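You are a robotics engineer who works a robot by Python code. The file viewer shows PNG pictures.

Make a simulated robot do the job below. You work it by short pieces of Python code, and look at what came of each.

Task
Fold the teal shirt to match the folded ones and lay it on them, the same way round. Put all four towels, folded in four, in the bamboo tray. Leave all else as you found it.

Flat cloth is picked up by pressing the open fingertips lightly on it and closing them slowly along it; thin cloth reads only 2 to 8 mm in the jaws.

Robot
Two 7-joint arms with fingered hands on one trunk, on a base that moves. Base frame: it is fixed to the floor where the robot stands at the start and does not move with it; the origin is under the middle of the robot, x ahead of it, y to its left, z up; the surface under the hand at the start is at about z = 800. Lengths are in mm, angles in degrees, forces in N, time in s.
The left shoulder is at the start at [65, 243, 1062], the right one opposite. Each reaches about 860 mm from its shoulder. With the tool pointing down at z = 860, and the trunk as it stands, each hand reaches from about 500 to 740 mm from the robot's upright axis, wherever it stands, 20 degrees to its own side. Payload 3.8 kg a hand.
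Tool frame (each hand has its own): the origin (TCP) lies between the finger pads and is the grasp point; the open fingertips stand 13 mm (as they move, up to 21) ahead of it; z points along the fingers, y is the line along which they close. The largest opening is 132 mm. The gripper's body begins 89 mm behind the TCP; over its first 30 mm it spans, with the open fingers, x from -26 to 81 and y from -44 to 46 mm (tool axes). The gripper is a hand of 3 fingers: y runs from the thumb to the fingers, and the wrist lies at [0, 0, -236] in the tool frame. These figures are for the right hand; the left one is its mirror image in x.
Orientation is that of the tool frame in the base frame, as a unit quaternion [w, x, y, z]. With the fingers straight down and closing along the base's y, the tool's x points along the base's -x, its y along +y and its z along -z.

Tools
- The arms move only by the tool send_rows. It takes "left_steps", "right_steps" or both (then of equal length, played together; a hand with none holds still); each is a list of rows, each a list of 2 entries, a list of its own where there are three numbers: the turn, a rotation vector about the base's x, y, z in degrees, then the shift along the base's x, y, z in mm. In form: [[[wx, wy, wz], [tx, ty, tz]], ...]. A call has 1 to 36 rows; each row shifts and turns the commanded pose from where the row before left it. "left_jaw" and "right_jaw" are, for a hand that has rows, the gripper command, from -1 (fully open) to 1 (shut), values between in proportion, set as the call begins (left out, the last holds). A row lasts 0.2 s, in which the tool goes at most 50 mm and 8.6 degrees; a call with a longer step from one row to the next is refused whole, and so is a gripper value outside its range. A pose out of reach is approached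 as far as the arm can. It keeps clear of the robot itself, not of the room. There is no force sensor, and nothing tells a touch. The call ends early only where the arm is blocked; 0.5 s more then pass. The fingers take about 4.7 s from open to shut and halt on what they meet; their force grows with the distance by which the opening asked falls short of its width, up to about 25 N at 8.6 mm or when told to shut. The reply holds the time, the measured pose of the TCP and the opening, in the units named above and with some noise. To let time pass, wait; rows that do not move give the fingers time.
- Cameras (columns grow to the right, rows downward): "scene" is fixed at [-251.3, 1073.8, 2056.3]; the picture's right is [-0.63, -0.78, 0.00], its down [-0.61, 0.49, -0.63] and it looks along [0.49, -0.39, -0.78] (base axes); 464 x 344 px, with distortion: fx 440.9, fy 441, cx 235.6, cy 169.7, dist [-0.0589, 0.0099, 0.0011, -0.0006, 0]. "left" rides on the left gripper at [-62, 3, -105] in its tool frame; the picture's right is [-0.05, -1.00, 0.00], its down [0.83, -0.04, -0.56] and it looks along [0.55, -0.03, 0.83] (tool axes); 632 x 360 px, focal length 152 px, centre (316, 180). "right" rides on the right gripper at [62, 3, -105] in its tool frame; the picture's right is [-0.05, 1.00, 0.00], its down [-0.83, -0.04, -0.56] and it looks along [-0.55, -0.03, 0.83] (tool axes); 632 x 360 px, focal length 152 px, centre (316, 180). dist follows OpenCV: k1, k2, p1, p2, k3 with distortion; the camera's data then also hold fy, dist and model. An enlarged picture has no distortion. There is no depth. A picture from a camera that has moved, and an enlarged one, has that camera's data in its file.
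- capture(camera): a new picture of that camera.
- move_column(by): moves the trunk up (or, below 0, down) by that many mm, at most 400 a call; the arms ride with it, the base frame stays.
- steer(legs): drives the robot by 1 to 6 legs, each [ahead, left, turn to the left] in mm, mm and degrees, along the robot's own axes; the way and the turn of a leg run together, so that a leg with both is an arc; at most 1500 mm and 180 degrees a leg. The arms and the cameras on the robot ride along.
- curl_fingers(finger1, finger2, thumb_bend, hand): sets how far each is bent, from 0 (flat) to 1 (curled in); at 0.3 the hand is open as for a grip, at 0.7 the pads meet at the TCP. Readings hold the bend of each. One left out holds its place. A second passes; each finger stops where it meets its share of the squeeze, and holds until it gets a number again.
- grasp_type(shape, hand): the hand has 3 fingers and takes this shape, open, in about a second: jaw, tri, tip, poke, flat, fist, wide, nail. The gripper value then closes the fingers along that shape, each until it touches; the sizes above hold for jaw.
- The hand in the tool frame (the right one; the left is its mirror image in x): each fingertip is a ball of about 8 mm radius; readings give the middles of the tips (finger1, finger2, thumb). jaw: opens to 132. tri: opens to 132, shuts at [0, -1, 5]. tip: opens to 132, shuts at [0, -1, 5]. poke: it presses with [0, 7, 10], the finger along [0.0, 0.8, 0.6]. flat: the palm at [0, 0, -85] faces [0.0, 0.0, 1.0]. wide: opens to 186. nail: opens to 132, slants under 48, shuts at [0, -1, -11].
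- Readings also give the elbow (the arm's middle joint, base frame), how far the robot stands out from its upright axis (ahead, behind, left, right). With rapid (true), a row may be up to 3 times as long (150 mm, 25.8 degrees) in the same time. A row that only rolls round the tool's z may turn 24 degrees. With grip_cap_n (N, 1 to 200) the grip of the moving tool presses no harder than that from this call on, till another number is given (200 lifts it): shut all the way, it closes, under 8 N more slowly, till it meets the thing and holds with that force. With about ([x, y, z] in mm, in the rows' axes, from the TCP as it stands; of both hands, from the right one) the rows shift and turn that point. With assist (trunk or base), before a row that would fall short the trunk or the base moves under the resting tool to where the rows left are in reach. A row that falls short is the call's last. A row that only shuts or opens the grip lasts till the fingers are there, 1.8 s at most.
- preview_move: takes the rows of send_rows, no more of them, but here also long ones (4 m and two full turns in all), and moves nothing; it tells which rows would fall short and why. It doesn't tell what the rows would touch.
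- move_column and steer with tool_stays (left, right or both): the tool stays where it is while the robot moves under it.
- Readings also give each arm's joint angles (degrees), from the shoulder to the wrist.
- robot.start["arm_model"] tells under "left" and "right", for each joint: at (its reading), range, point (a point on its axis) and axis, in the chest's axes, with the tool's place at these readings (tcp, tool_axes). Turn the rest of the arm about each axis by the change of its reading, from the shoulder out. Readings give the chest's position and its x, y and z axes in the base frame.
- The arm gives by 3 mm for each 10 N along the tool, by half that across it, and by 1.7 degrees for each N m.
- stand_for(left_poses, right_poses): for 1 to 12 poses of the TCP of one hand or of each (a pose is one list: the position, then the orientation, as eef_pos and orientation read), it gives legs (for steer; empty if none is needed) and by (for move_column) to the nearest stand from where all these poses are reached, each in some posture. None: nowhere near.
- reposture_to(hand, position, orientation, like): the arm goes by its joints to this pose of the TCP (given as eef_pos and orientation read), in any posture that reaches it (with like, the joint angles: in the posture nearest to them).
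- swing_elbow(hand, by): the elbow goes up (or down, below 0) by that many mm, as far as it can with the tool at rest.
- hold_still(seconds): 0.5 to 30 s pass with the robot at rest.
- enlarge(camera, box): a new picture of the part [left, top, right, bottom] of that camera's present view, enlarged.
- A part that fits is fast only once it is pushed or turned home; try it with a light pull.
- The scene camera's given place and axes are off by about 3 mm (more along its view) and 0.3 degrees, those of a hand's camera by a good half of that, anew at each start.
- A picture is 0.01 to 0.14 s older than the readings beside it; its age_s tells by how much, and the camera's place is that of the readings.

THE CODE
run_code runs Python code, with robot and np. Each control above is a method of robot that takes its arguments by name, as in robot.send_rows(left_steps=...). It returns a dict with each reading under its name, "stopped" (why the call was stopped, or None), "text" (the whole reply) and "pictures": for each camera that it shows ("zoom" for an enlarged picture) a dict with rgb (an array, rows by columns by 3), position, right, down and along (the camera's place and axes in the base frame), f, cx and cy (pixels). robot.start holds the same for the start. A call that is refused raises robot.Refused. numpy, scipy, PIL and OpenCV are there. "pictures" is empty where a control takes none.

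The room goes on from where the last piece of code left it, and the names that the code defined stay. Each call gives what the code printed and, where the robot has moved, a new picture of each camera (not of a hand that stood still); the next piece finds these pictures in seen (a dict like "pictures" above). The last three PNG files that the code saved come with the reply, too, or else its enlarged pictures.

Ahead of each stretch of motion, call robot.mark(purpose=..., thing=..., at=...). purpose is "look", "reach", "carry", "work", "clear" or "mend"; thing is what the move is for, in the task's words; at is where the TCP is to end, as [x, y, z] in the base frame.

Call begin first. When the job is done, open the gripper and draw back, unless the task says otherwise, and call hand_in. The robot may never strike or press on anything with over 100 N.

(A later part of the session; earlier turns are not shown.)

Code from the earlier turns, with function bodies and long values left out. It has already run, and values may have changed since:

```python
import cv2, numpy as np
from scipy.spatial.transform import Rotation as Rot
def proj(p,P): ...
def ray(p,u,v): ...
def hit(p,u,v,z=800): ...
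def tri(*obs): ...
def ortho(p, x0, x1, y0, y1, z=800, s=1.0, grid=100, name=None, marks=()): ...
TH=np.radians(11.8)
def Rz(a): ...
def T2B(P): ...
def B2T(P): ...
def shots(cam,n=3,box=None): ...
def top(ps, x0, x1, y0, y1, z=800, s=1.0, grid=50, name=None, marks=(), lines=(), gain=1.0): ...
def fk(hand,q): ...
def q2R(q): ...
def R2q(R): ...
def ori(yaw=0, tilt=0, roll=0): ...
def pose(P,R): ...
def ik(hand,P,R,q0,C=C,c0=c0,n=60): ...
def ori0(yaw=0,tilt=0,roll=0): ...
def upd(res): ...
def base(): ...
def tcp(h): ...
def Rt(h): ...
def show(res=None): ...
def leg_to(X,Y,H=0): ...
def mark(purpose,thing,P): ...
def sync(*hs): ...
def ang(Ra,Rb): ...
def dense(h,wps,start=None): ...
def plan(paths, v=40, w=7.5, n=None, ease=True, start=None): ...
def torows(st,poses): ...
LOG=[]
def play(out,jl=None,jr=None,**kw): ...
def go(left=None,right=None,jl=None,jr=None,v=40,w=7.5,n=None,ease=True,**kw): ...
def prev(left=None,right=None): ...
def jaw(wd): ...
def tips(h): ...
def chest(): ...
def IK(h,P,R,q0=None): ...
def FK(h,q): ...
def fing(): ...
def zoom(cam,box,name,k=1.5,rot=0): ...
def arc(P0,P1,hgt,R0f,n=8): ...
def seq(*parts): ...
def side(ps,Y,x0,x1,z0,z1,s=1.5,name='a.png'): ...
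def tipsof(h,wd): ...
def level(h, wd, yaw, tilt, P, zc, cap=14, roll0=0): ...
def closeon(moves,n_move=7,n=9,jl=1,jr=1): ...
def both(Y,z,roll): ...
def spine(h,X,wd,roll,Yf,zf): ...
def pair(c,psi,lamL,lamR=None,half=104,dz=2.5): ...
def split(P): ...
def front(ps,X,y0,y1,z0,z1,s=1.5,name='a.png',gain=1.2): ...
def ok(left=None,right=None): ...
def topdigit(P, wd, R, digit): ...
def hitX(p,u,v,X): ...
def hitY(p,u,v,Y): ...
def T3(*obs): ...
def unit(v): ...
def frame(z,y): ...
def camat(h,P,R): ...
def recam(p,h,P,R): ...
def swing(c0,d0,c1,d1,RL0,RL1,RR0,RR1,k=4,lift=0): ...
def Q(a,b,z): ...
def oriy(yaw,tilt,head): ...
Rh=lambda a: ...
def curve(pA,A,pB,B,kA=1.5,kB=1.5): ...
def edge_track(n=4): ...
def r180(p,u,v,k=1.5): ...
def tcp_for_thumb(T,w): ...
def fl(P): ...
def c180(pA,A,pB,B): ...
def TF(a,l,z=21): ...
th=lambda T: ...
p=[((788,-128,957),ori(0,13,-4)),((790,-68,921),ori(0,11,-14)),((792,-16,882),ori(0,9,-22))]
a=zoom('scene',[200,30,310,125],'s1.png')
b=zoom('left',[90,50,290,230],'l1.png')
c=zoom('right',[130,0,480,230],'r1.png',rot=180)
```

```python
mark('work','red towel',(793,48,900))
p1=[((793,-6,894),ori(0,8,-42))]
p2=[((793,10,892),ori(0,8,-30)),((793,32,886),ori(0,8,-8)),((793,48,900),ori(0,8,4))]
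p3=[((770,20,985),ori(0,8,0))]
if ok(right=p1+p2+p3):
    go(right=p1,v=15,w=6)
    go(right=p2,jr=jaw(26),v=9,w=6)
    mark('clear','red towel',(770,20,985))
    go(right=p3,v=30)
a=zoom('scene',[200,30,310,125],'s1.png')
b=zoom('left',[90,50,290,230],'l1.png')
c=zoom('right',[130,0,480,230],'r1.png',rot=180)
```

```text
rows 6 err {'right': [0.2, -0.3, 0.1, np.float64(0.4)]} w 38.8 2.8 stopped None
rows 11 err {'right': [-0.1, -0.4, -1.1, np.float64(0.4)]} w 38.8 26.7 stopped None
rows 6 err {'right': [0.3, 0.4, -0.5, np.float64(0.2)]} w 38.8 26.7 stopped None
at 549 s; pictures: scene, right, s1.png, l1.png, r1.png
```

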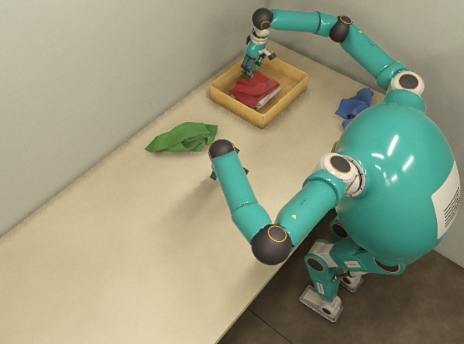

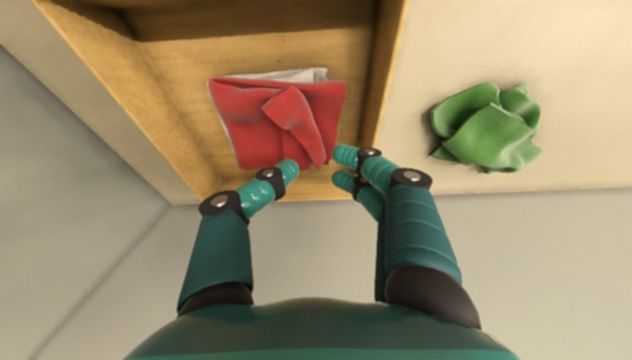

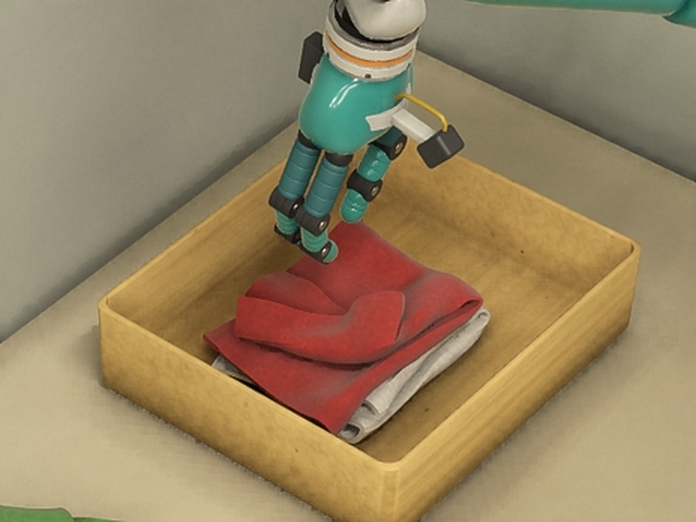

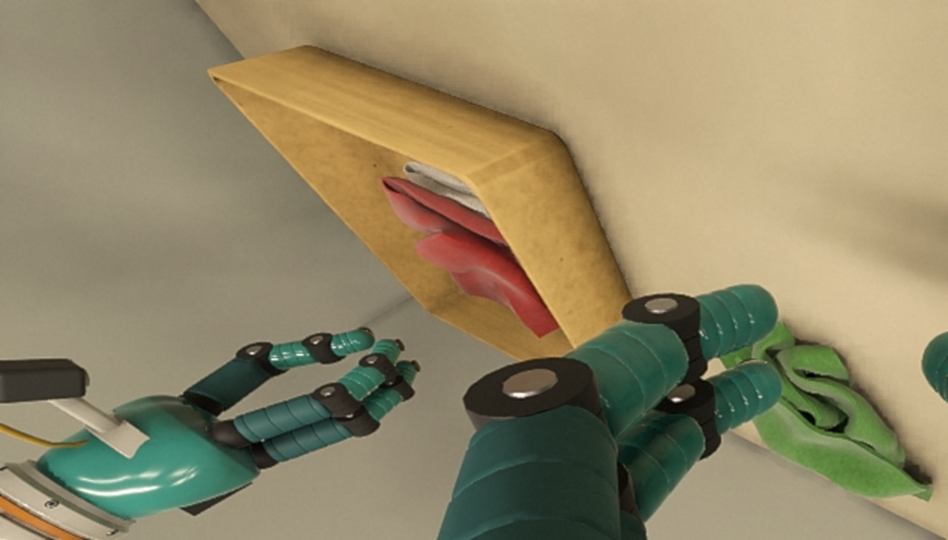

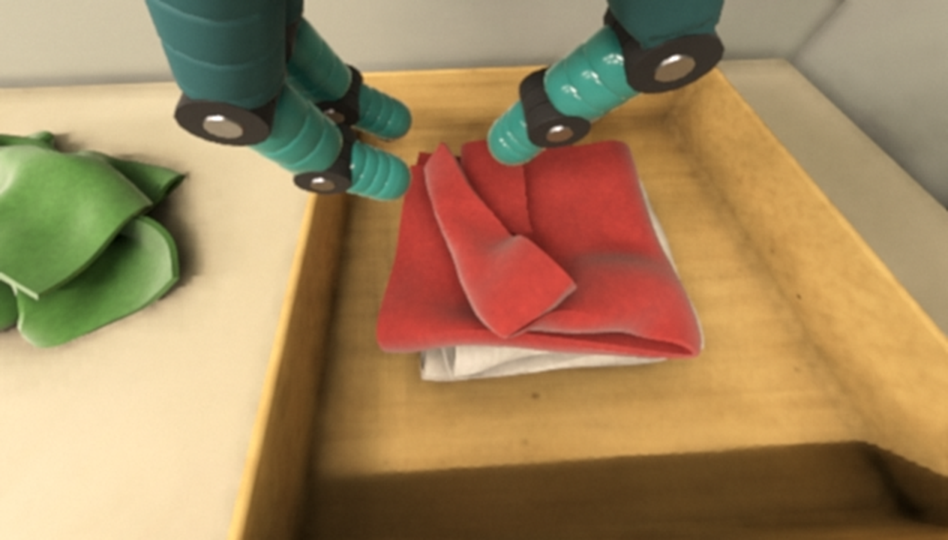

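```python
a=zoom('scene',[228,64,286,114],'s1.png',k=2)
b=zoom('left',[160,100,220,170],'l1.png',k=2,rot=90)
c=zoom('right',[200,55,360,180],'r1.png',k=2,rot=180)
print(a['rgb'].shape,b['rgb'].shape,c['rgb'].shape)
```

```text
(348, 464, 3) (360, 632, 3) (360, 632, 3)
at 549 s; pictures: s1.png, l1.png, r1.png
```

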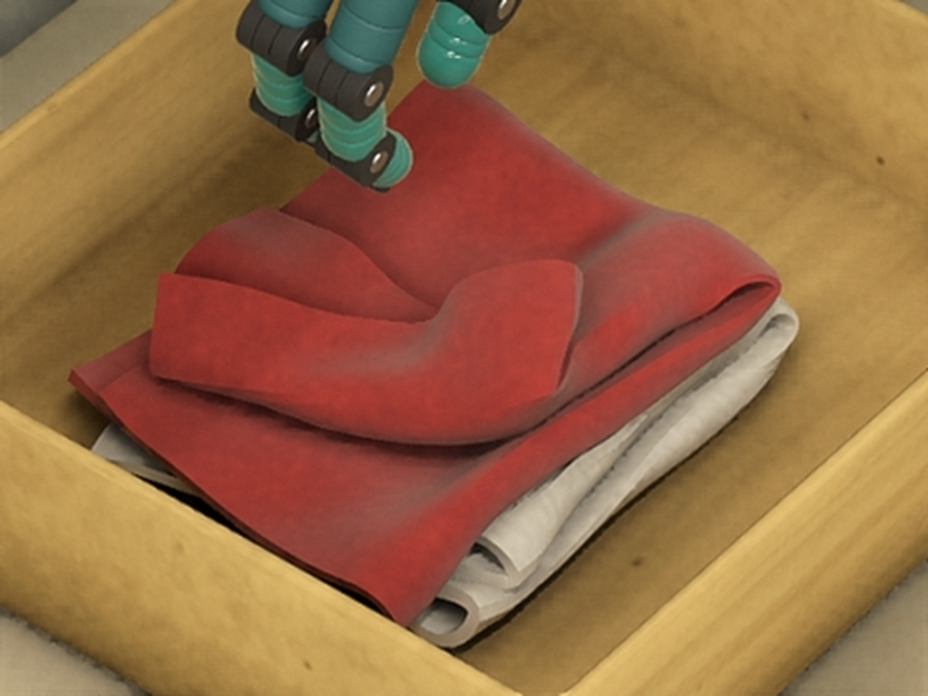

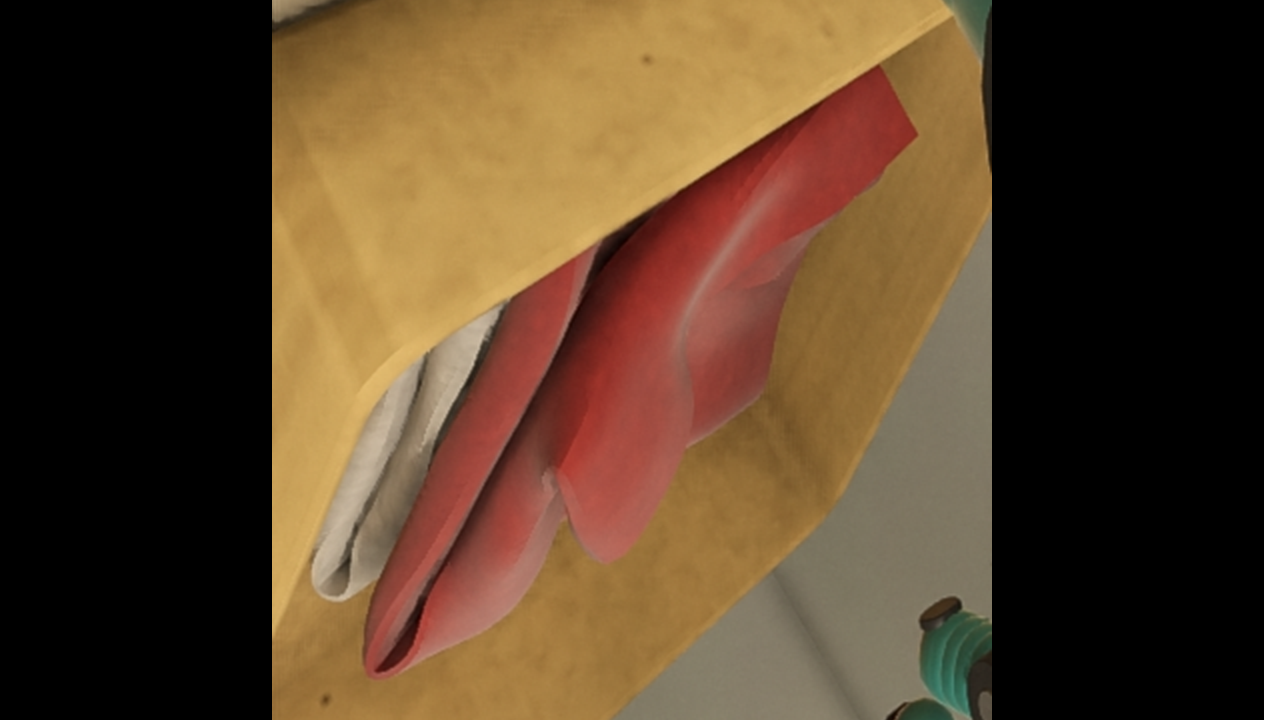

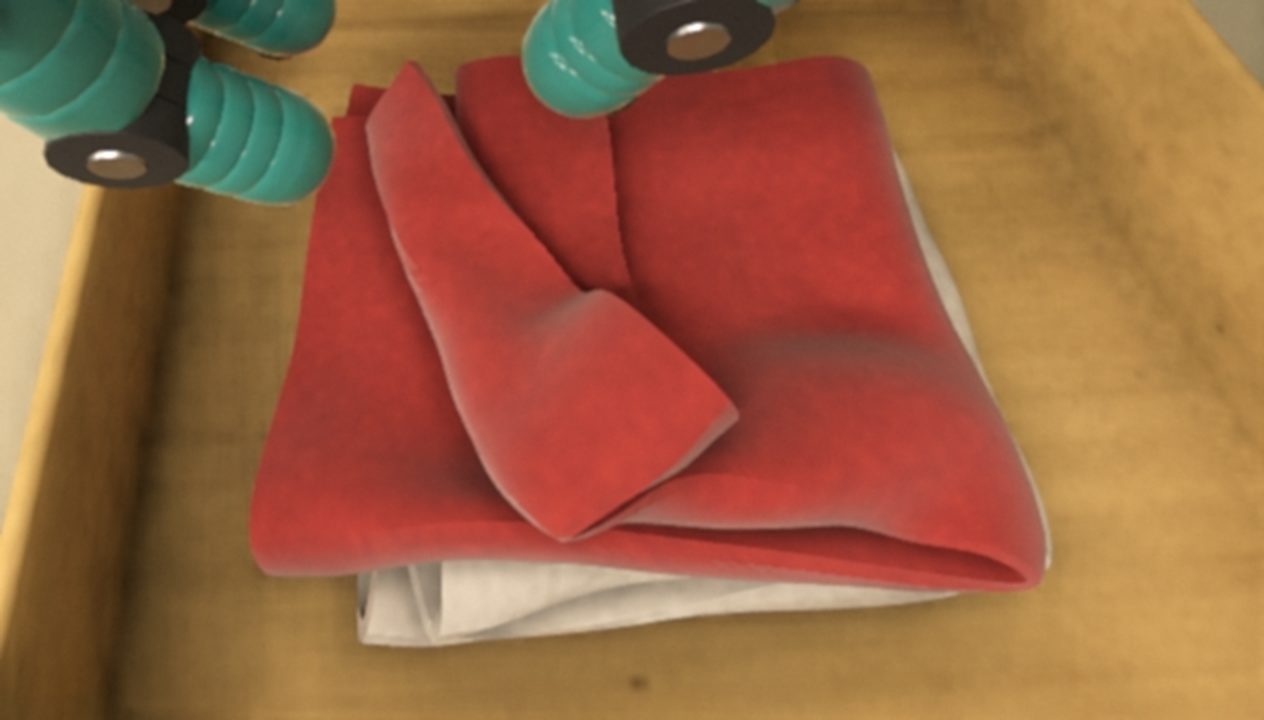

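```python
def rL(p,u,v,k=2):
    # pixel of a zoom rotated by +90 (PIL, no expand)
    h,w=p['rgb'].shape[:2];W,H=w*k,h*k
    du,dv=u-W/2,v-H/2
    return (p,(W/2-dv)/k,(H/2+du)/k)
pts={'A far corner':((162,274),(412,63),(917,133)),
'A far fold':((150,372),(367,125),(880,66)),
'tab near corner':((578,268),(738,412),(608,563)),
'near fold':((555,395),(563,540),(556,470)),
'A edge mid':((440,315),(590,290),(692,310)),
'B far corner':((278,210),(608,105),None),
'B edge':((432,303),(632,297),None),
'spine near':((780,285),(1040,578),(372,675)),
'spine far':((460,85),(860,62),(760,398)),
'low far corner':((70,377),(352,86),None),
'low far corner2':((100,392),(335,118),None),
'low near corner':((400,622),(258,565),None)}
for k,(s,r,l) in pts.items():
    o=[(a,s[0]/2,s[1]/2),r180(c,*r,k=2)]
    print(k,T3(*o),T3(*o,rL(b,*l)) if l else '', T3(o[1],rL(b,*l)) if l else '')
```

```text
A far corner (array([857.3,  19.7, 874. ]), array([4.4, 4.4])) (array([860.7,  17.8, 867.7]), array([6. , 3.8, 2.7])) (array([858.2,  19.7, 865.8]), array([0.1, 0.1]))
A far fold (array([850.1,  34.7, 851.5]), array([3.5, 3.5])) (array([851.1,  34. , 849. ]), array([4.1, 3.1, 1.2])) (array([849. ,  34.9, 848.1]), array([0.8, 0.8]))
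tab near corner (array([745.9, -35.5, 903.5]), array([3.7, 3.7])) (array([752.4, -43.9, 887.6]), array([6.5, 5. , 3.1])) (array([750. , -43. , 884.7]), array([2.2, 2.2]))
near fold (array([729. ,  -1.9, 887.7]), array([2.9, 2.9])) (array([732.5,  -6.3, 874.9]), array([6.7, 3.9, 4.1])) (array([730.4,  -5.2, 871.1]), array([1.2, 1.2]))
A edge mid (array([783.1, -18.9, 875.6]), array([3.3, 3.3])) (array([793.3, -26.3, 856.4]), array([8.2, 5.5, 5.3])) (array([792.2, -23.6, 852.2]), array([2.9, 2.9]))
B far corner (array([856.9, -40.8, 855.7]), array([8.9, 8.9]))  
B edge (array([788.1, -28.9, 868.7]), array([7.9, 7.9]))  
spine near (array([718.4, -97.2, 873. ]), array([1.5, 1.5])) (array([ 724.7, -112.1,  851.1]), array([6.9, 4.6, 3.9])) (array([ 722.3, -112.5,  847.6]), array([2.2, 2.2]))
spine far (array([ 856.1, -120.9,  860.9]), array([1.3, 1.3])) (array([ 864.1, -127.7,  851.7]), array([2.5, 2.4, 3. ])) (array([ 863.9, -126.1,  851.4]), array([2.3, 2.3]))
low far corner (array([876.2,  40.1, 837.9]), array([4.3, 4.3]))  
low far corner2 (array([859.5,  45.4, 844.5]), array([4.8, 4.8]))  
low near corner (array([735. ,  62. , 841.8]), array([2.1, 2.1]))
at 549 s; pictures: none, as the robot has not moved
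```

```python
def thumb_at(P,R,wd):
    return (np.array(P,float)-B2T(R@np.array([0,-(wd/2+8.5),4.])),R)
print(B2T(np.array([0,0,1.])))
R=ori(0,8,22)
p1=[thumb_at((788,-62,905),R,42),thumb_at((792,-56,863),R,42)]
p2=[thumb_at((792,-12,862),R,42)]
print([x[0].round(0) for x in p1+p2])
mark('mend','red towel',p2[-1][0])
if ok(right=p1+p2):
    play(seq(({'right':p1},dict(v=25)),({'right':p2},dict(v=10))),jr=jaw(42))
fing();print(tips('right').round(0))
a=zoom('scene',[218,50,296,114],'s1.png',k=2)
b=zoom('left',[140,95,240,170],'l1.png',k=1.5)
c=zoom('right',[150,0,450,200],'r1.png',k=1.5,rot=180)
```

```text
[0. 0. 1.]
[array([787., -36., 920.]), array([791., -30., 878.]), array([791.,  14., 877.])]
rows 15 err {'right': [0.2, -0.4, -0.2, np.float64(0.1)]} w 38.8 41.9 stopped None
left [[-11.7, 28.2, 5.1], [12.3, 27.0, 5.4], [-0.3, -27.6, 3.9]] [0.58, 0.58, 0.58] tipz [964.2 970.8 945.1]
right [[11.9, 28.8, 4.9], [-12.3, 28.4, 4.6], [-0.9, -29.9, 3.4]] [0.57, 0.57, 0.57] tipz [881.2 884.5 862.3]
[[781.  43. 881.]
 [805.  41. 884.]
 [793. -13. 862.]]
at 552 s; pictures: scene, right, s1.png, l1.png, r1.png
```

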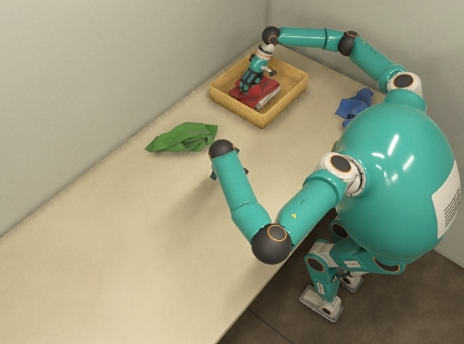

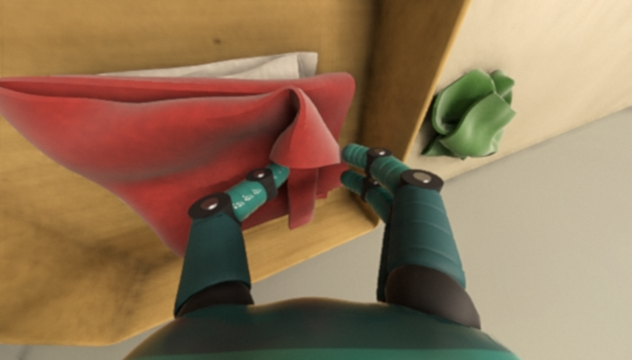

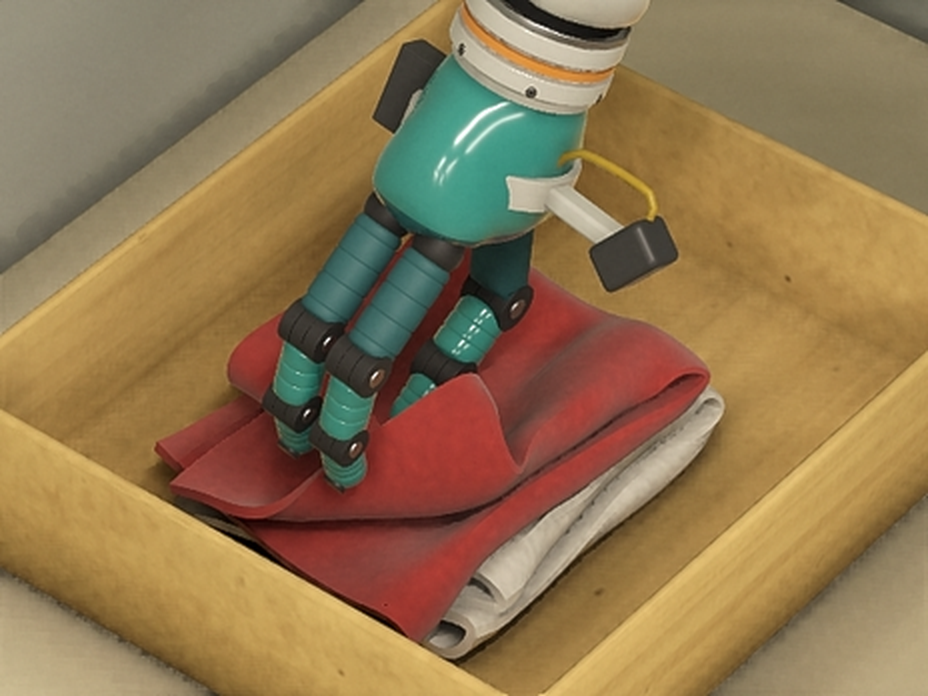

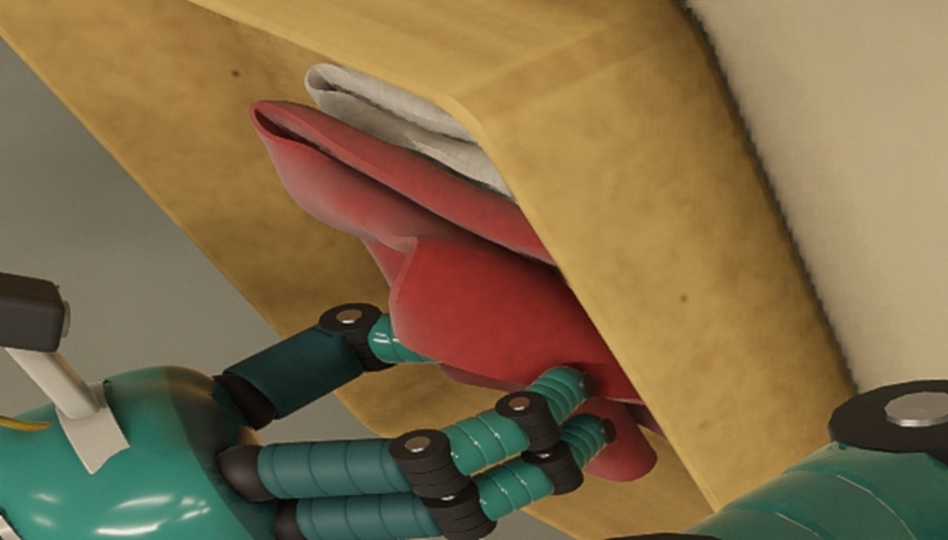

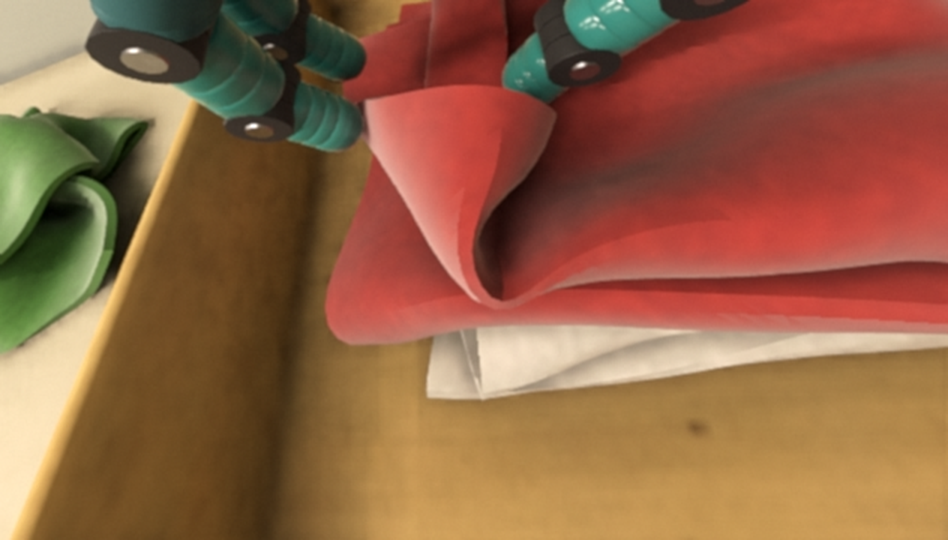

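```python
R=ori(0,8,24)
p2=[thumb_at((790,30,862),R,42)]
p3=[thumb_at((788,38,880),R,42),((765,30,985),ori(0,8,4))]
mark('mend','red towel',p2[-1][0])
if ok(right=p2+p3):
    go(right=p2,v=10)
a=zoom('scene',[218,50,296,114],'s1.png',k=2)
b=zoom('left',[140,95,240,170],'l1.png',k=1.5)
c=zoom('right',[150,0,450,200],'r1.png',k=1.5,rot=180)
```

```text
rows 7 err {'right': [0.3, 0.0, -0.4, np.float64(0.3)]} w 38.8 41.9 stopped None
at 554 s; pictures: scene, right, s1.png, l1.png, r1.png
```

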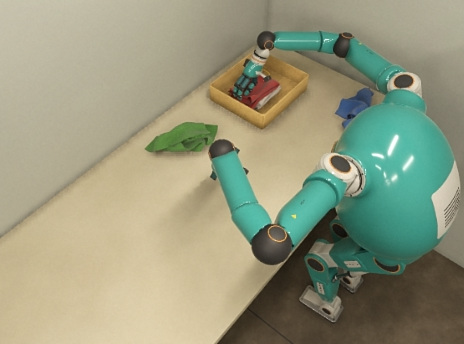

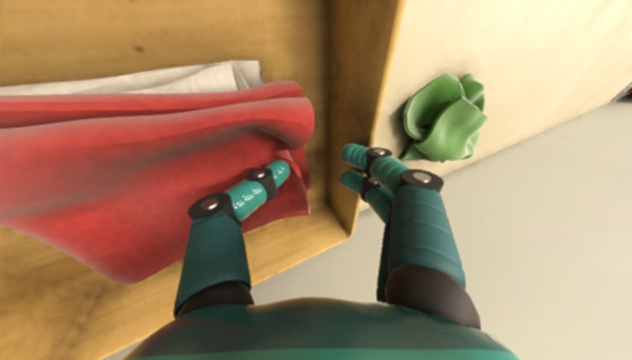

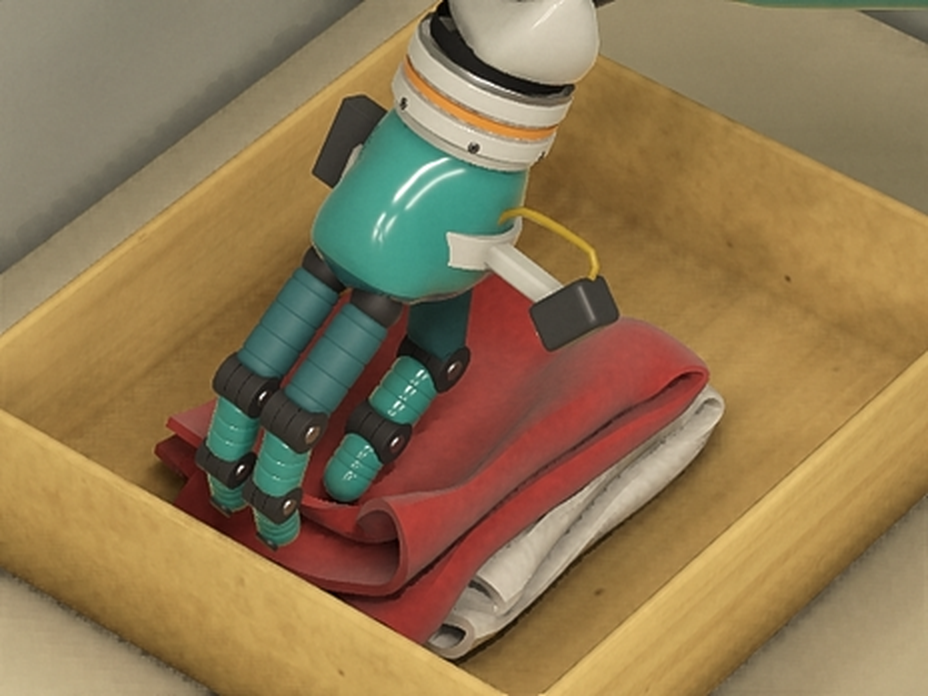

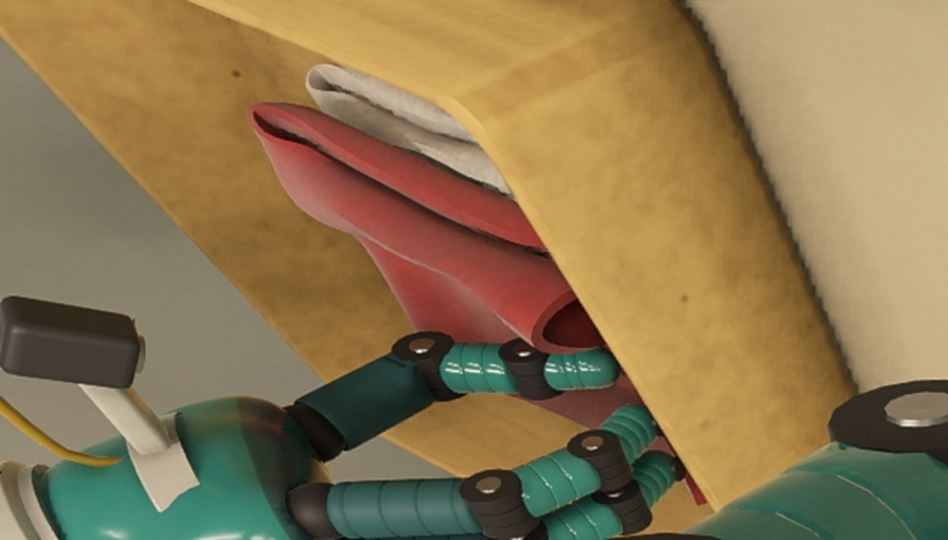

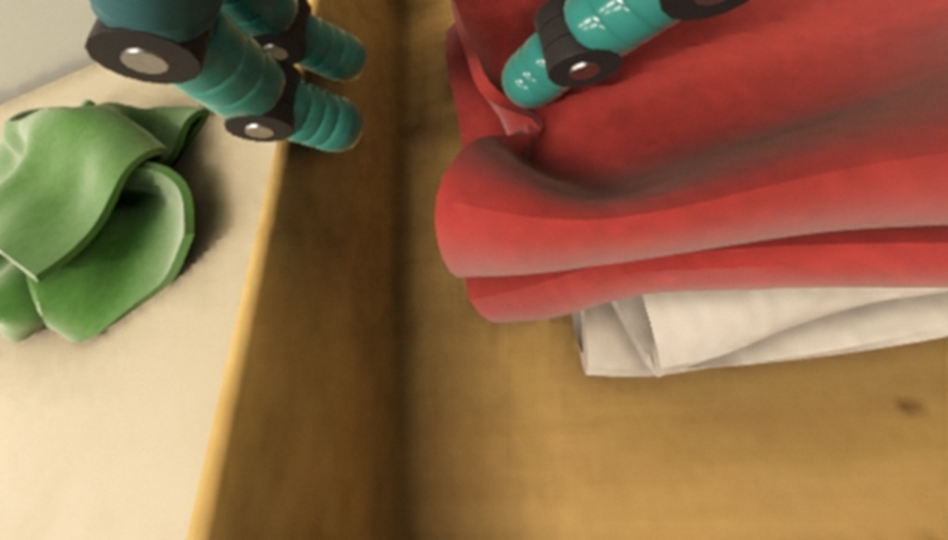

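```python
R=ori(0,8,30)
p2=[thumb_at((790,41,866),R,42)]
p3=[thumb_at((788,46,888),R,42),((745,20,990),ori(0,10,6))]
mark('clear','red towel',p3[-1][0])
if ok(right=p2+p3):
    play(seq(({'right':p2},dict(v=8,w=4)),({'right':p3},dict(v=30))))
a=zoom('scene',[228,64,286,114],'s1.png',k=2)
c=zoom('right',[190,55,370,195],'r1.png',k=2,rot=180)
b=zoom('left',[140,95,240,170],'l1.png',k=1.5)
```

```text
rows 11 err {'right': [0.4, -0.6, -0.5, np.float64(0.2)]} w 38.8 41.9 stopped None
at 557 s; pictures: scene, right, s1.png, r1.png, l1.png
```

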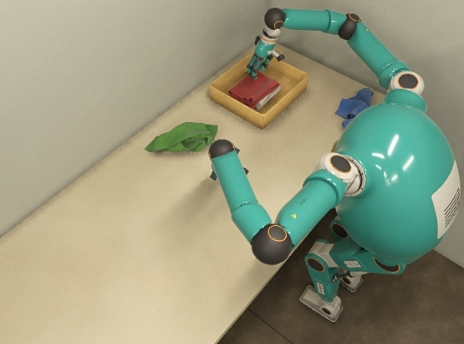

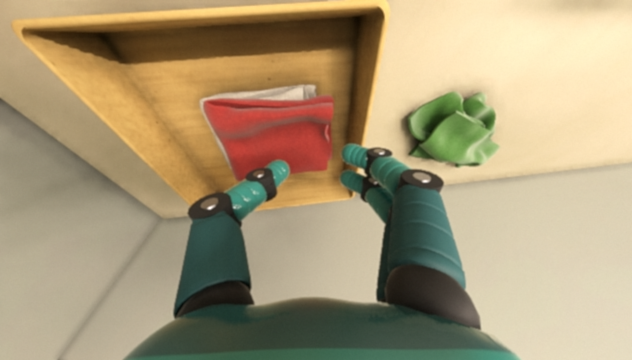

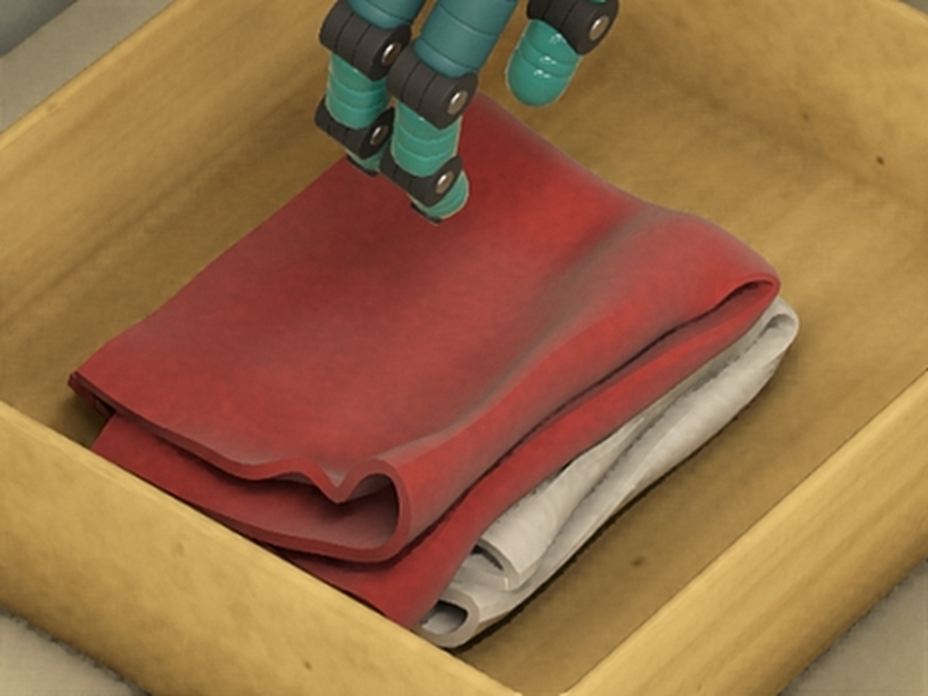

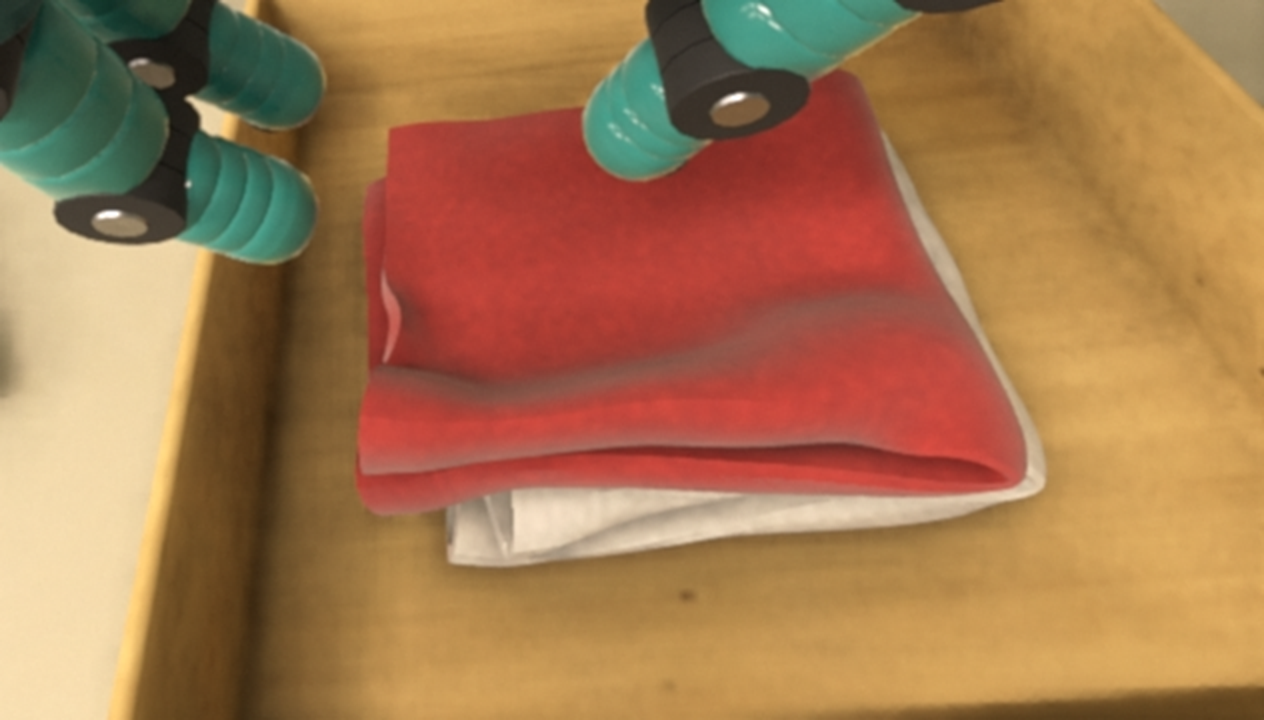

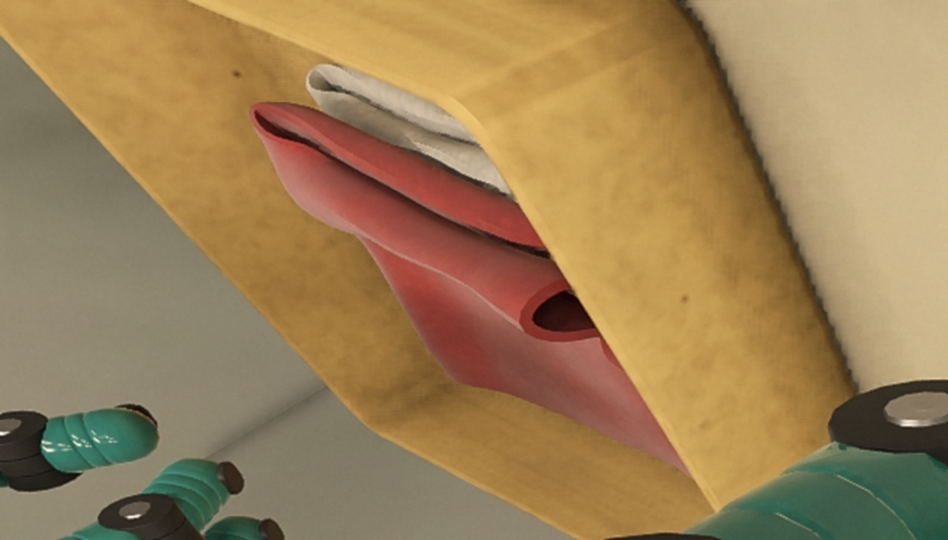

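```python
ga=zoom('scene',[140,105,225,169],'s1.png',k=2)
gb=zoom('left',[255,140,365,230],'l1.png',k=2,rot=180)
gc=zoom('right',[395,80,515,175],'r1.png',k=2,rot=180)
show()
```

```text
t 556.8 base [153.2 117.8   0. ] stopped None chest [ 194.  116. 1076.] pitch 26.6
left [569.3 430.3 960.2] z [ 0.34 -0.4  -0.85] y [-0.   -0.91  0.42] w 38.8 q [126.4, 122.9, -93.6, 130.6, 115.3, -58.5, -55.4] elb [ 224.  664. 1161.]
right [745.4  19.4 989.5] z [ 0.18  0.1  -0.98] y [0.   0.99 0.1 ] w 41.9 q [117.4, 53.6, -63.0, 85.5, 92.1, -94.7, -30.2] elb [ 537. -239. 1141.]
at 557 s; pictures: s1.png, l1.png, r1.png
```

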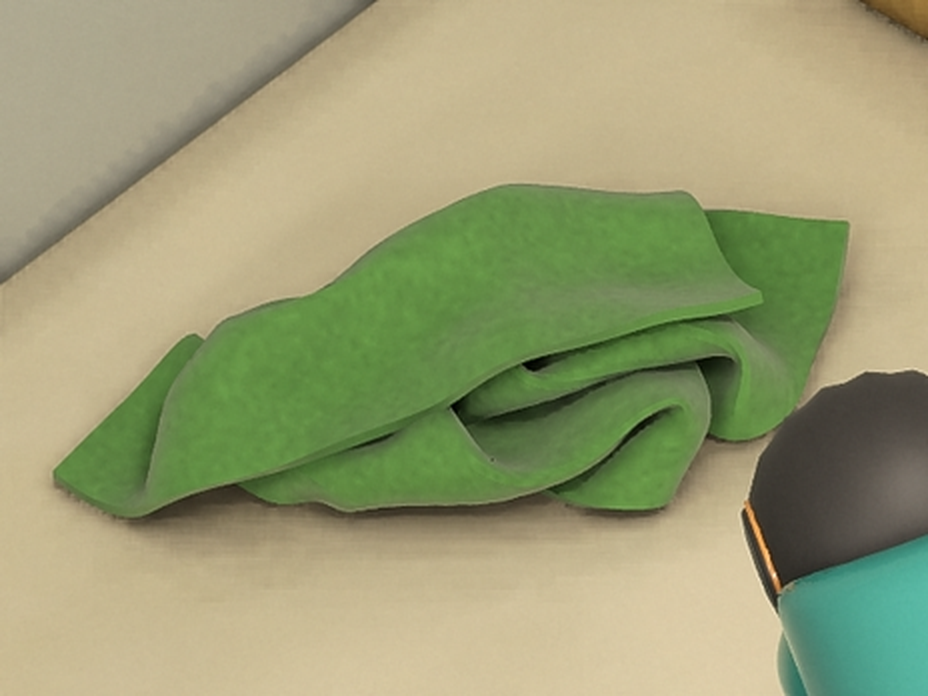

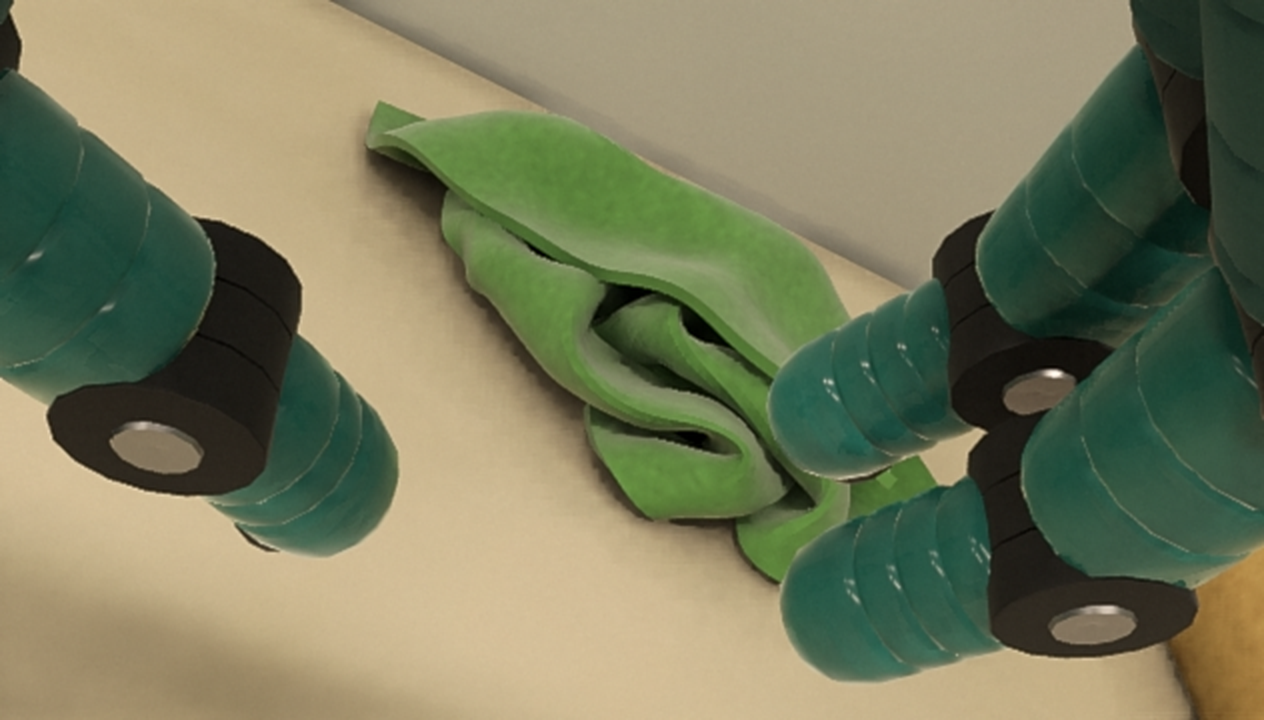

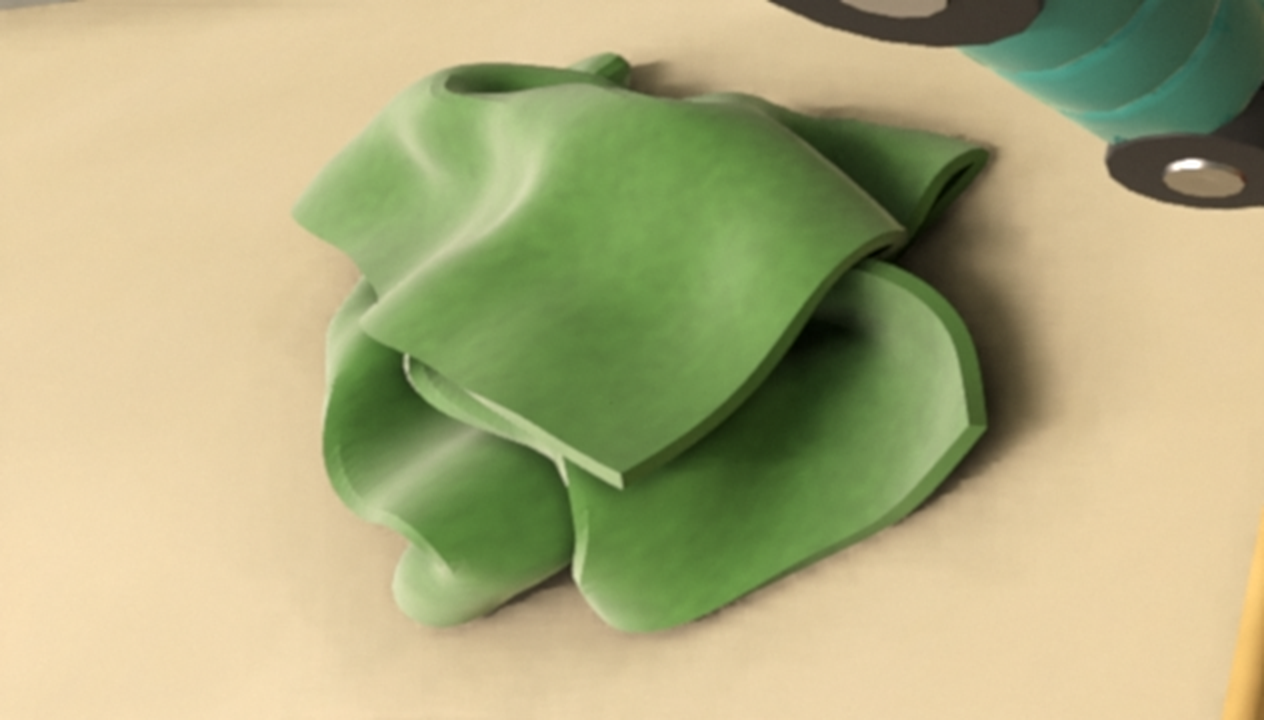

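```python
S=lambda u,v:(ga,u/2,v/2); L_=lambda u,v:r180(gb,u,v,2); R_=lambda u,v:r180(gc,u,v,2)
print('C1',T3(S(760,296),R_(622,478)))
print('fold1',T3(S(692,195),R_(903,232)))
print('C2',T3(S(848,222),R_(980,428)))
print('C3',T3(S(55,475),L_(380,103)))
print('e13 bend',T3(S(130,515),L_(368,145)),T3(L_(368,145),R_(293,212)))
print('e13 mid',T3(S(520,360),L_(675,295)),T3(L_(675,295),R_(365,325)))
print('near tongue',T3(S(740,440),R_(640,630)))
print('near tongue2',T3(S(660,508),L_(650,518)),T3(L_(650,518),R_(430,625)))
for uv in [(985,150),(900,520),(720,610),(930,300),(865,268)]: print(uv,[B2T(hit(*R_(*uv),z)).round(0).tolist() for z in (803,820)])
for r in LOG[-75:]:
    s=''
    for h in('left','right'):
        P=B2T(np.array(r[h+'_eef_pos']));q=r[h+'_orientation'];R=Rz(-TH)@Rot.from_quat([q[1],q[2],q[3],q[0]]).as_matrix()
        s+=f"{h[0]} {P.round(0)} z{R[:,2].round(2)} y{R[:,1].round(2)} w{r[h+'_grip_width']:.0f} j7 {r[h+'_joint angles'][6]:.0f} | "
    if 395<r['time']<490: print(r['time'],s)
```

```text
C1 (array([775.1, 271.7, 847.5]), array([3.9, 3.9]))
fold1 (array([837.6, 241.2, 835.7]), array([1.7, 1.7]))
C2 (array([789.6, 208.3, 824.5]), array([4.4, 4.4]))
C3 (array([937.4, 466.1, 809.9]), array([1., 1.]))
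e13 bend (array([903.7, 463. , 808.9]), array([2.1, 2.1])) (array([877.7, 464.2, 820.6]), array([0.2, 0.2]))
e13 mid (array([821.5, 350.9, 848.7]), array([3.5, 3.5])) (array([812.8, 356.9, 852.4]), array([1., 1.]))
near tongue (array([761.3, 296.7, 801.1]), array([7.4, 7.4]))
near tongue2 (array([775.4, 333.2, 792.5]), array([0.9, 0.9])) (array([757. , 342. , 807.1]), array([0.4, 0.4]))
(985, 150) [[886.0, 256.0, 803.0], [872.0, 241.0, 820.0]]
(900, 520) [[773.0, 234.0, 803.0], [767.0, 221.0, 820.0]]
(720, 610) [[756.0, 272.0, 803.0], [751.0, 256.0, 820.0]]
(930, 300) [[834.0, 252.0, 803.0], [824.0, 238.0, 820.0]]
(865, 268) [[847.0, 277.0, 803.0], [836.0, 261.0, 820.0]]
395.5 l [349. 485. 908.] z[-0.   -0.31 -0.95] y[-1.  0. -0.] w0 j7 -116 | r [346. 174. 907.] z[-0. -0. -1.] y[-1. -0.  0.] w0 j7 -86 | 
410.0 l [498. 471. 835.] z[-0.44 -0.22 -0.87] y[-0.9   0.1   0.42] w0 j7 -145 | r [498. 158. 836.] z[-0.44 -0.   -0.9 ] y[-0.9  -0.    0.44] w0 j7 -131 | 
414.7 l [463. 463. 870.] z[ 0. -0. -1.] y[-0. -1.  0.] w39 j7 -23 | r [465. 171. 870.] z[-0.  0. -1.] y[-0.  1.  0.] w39 j7 -17 | 
416.3 l [466. 458. 820.] z[ 0.01 -0.   -1.  ] y[-0.01 -1.    0.  ] w39 j7 -22 | r [470. 177. 823.] z[ 0.    0.01 -1.  ] y[-0.    1.    0.01] w39 j7 -18 | 
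418.8 l [466. 439. 820.] z[ 0.01 -0.04 -1.  ] y[ 0.   -1.    0.04] w4 j7 -20 | r [470. 196. 823.] z[ 0.    0.02 -1.  ] y[-0.    1.    0.02] w4 j7 -16 | 
420.4 l [466. 438. 853.] z[ 0.   -0.04 -1.  ] y[ 0.   -1.    0.04] w3 j7 -21 | r [470. 196. 855.] z[-0.    0.02 -1.  ] y[-0.    1.    0.02] w4 j7 -16 | 
422.1 l [470. 438. 916.] z[ 0.09 -0.09 -0.99] y[-0.01 -1.    0.09] w3 j7 -21 | r [472. 198. 915.] z[ 0.08  0.04 -1.  ] y[0.01 1.   0.04] w4 j7 -14 | 
425.7 l [627. 195. 968.] z[ 0.24 -0.23 -0.94] y[ 0.   -0.97  0.24] w3 j7 -31 | r [626. -45. 968.] z[ 0.24  0.06 -0.97] y[-0.    1.    0.07] w4 j7 -63 | 
430.7 l [784. -23. 833.] z[ 0.23 -0.27 -0.94] y[-0.   -0.96  0.28] w3 j7 -31 | r [ 784. -187.  939.] z[ 0.24  0.1  -0.97] y[-0.    0.99  0.1 ] w4 j7 -58 | 
435.2 l [691. 190. 965.] z[ 0.26 -0.17 -0.95] y[-0.   -0.98  0.18] w36 j7 -17 | r [ 784. -187.  939.] z[ 0.24  0.1  -0.97] y[-0.    0.99  0.1 ] w4 j7 -58 | 
437.8 l [692. 190. 965.] z[ 0.26 -0.17 -0.95] y[-0.   -0.98  0.18] w36 j7 -17 | r [791. -22. 850.] z[ 0.15 -0.37 -0.92] y[-0.    0.93 -0.37] w4 j7 -39 | 
439.7 l [620. 340. 955.] z[ 0.14 -0.09 -0.99] y[ 0.   -1.    0.09] w36 j7 -29 | r [791. -15. 865.] z[ 0.14 -0.66 -0.74] y[ 0.    0.75 -0.67] w4 j7 -43 | 
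444.6 l [566. 345. 944.] z[-0.   -0.04 -1.  ] y[ 0.   -1.    0.04] w36 j7 -27 | r [770.  19. 949.] z[ 0.17  0.   -0.98] y[0. 1. 0.] w26 j7 -35 | 
446.5 l [685. 260. 925.] z[-0.01 -0.04 -1.  ] y[ 0.   -1.    0.04] w36 j7 -32 | r [671.   1. 924.] z[ 0.    0.02 -1.  ] y[-0.    1.    0.02] w38 j7 -25 | 
450.5 l [643. 453. 819.] z[ 0.   -0.03 -1.  ] y[ 0.   -1.    0.03] w36 j7 -30 | r [625. 190. 824.] z[ 0.01  0.02 -1.  ] y[0.1  0.99 0.02] w38 j7 -18 | 
452.9 l [643. 436. 819.] z[ 0.01 -0.04 -1.  ] y[ 0.   -1.    0.04] w2 j7 -28 | r [627. 209. 824.] z[ 0.    0.02 -1.  ] y[0.1  0.99 0.02] w4 j7 -17 | 
455.7 l [640. 434. 915.] z[ 0.08 -0.09 -0.99] y[ 0.   -1.    0.09] w2 j7 -27 | r [637. 209. 915.] z[ 0.08  0.03 -1.  ] y[0.03 1.   0.04] w3 j7 -20 | 
458.7 l [748. 213. 989.] z[ 0.24 -0.23 -0.94] y[-0.   -0.97  0.24] w2 j7 -33 | r [749. -12. 990.] z[ 0.24  0.07 -0.97] y[-0.    1.    0.07] w3 j7 -61 | 
464.4 l [790. -18. 863.] z[ 0.23 -0.3  -0.93] y[ 0.   -0.95  0.31] w2 j7 -28 | r [ 790. -179.  956.] z[ 0.24  0.11 -0.96] y[-0.    0.99  0.11] w3 j7 -56 | 
468.8 l [689. 201. 975.] z[ 0.26 -0.17 -0.95] y[ 0.   -0.98  0.17] w40 j7 -18 | r [ 791. -179.  956.] z[ 0.24  0.11 -0.96] y[-0.    0.99  0.11] w3 j7 -56 | 
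471.5 l [796.  -1. 863.] z[ 0.22 -0.17 -0.96] y[-0.   -0.99  0.17] w40 j7 -32 | r [ 791. -179.  956.] z[ 0.24  0.11 -0.96] y[-0.    0.99  0.11] w3 j7 -56 | 
473.3 l [796.  -3. 859.] z[ 0.22 -0.14 -0.97] y[-0.   -0.99  0.14] w2 j7 -33 | r [ 791. -179.  956.] z[ 0.24  0.11 -0.96] y[-0.    0.99  0.11] w3 j7 -56 | 
474.8 l [793.  -7. 896.] z[ 0.22 -0.23 -0.95] y[ 0.   -0.97  0.24] w2 j7 -31 | r [ 791. -179.  956.] z[ 0.24  0.11 -0.96] y[-0.    0.99  0.11] w3 j7 -56 | 
478.3 l [740. 121. 975.] z[ 0.26 -0.16 -0.95] y[-0.   -0.99  0.17] w39 j7 -21 | r [ 791. -179.  956.] z[ 0.24  0.11 -0.96] y[-0.    0.99  0.11] w3 j7 -56 | 
483.9 l [700. 201. 975.] z[ 0.26 -0.17 -0.95] y[-0.   -0.98  0.18] w39 j7 -20 | r [ 790. -203.  955.] z[ 0.24  0.11 -0.96] y[-0.    0.99  0.11] w3 j7 -60 | 
487.6 l [700. 201. 975.] z[ 0.26 -0.17 -0.95] y[-0.   -0.98  0.18] w39 j7 -20 | r [ 790.   19. 1158.] z[ 0.23  0.   -0.97] y[-0.  1.  0.] w3 j7 -51 |
at 557 s; pictures: none, as the robot has not moved
```

```python
d=np.array([0.945,0.33,0]);t=np.radians(35)
zL=d*np.sin(t)+np.array([0,0,-np.cos(t)]);yL=-d*np.cos(t)+np.array([0,0,-np.sin(t)])
RL=frame(zL,yL)
G=np.array([772,272,845.])+d*20
pl=[(G-zL*55,RL)]
pr=[((765,100,965),ori(0,10,8))]
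print(pl[0][0],ok(left=pl+[(G,RL)],right=pr+pr))
```

```text
[761.08836472 268.18958768 890.05336244] True
at 557 s; pictures: scene
```

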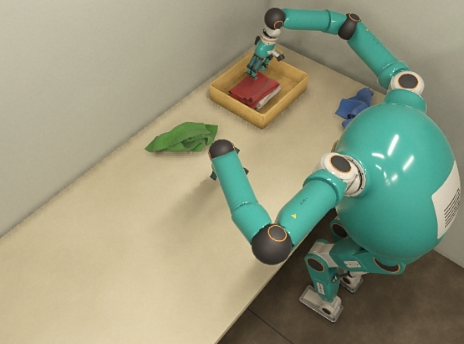

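```python
pr=[((770,85,965),ori(0,10,8))]
mark('reach','green towel',G)
go(left=pl,right=pr,jl=jaw(36),jr=jaw(40),v=40)
ga=zoom('scene',[165,105,240,161],'s1.png',k=1.6)
gb=zoom('left',[216,80,416,250],'l1.png',k=2,rot=180)
gc=zoom('right',[340,60,500,190],'r1.png',k=2,rot=180)
show()
```

```text
rows 15 err {'left': [0.1, 0.6, 0.0, np.float64(0.4)], 'right': [-0.1, -0.3, -1.1, np.float64(0.2)]} w 36.6 40.3 stopped None
t 560.2 base [153.2 117.8   0. ] stopped None chest [ 194.  116. 1076.] pitch 26.6
left [761.2 268.8 890.1] z [ 0.54  0.2  -0.82] y [-0.77 -0.27 -0.57] w 36.6 q [127.4, 58.0, -99.7, 108.0, 66.1, -75.7, -77.4] elb [ 521.  485. 1176.]
right [769.9  84.7 963.9] z [ 0.17  0.14 -0.98] y [0.   0.99 0.14] w 40.3 q [118.2, 42.8, -65.4, 74.8, 89.7, -90.4, -30.6] elb [ 556. -181. 1129.]
at 560 s; pictures: scene, right, left, s1.png, l1.png, r1.png
```

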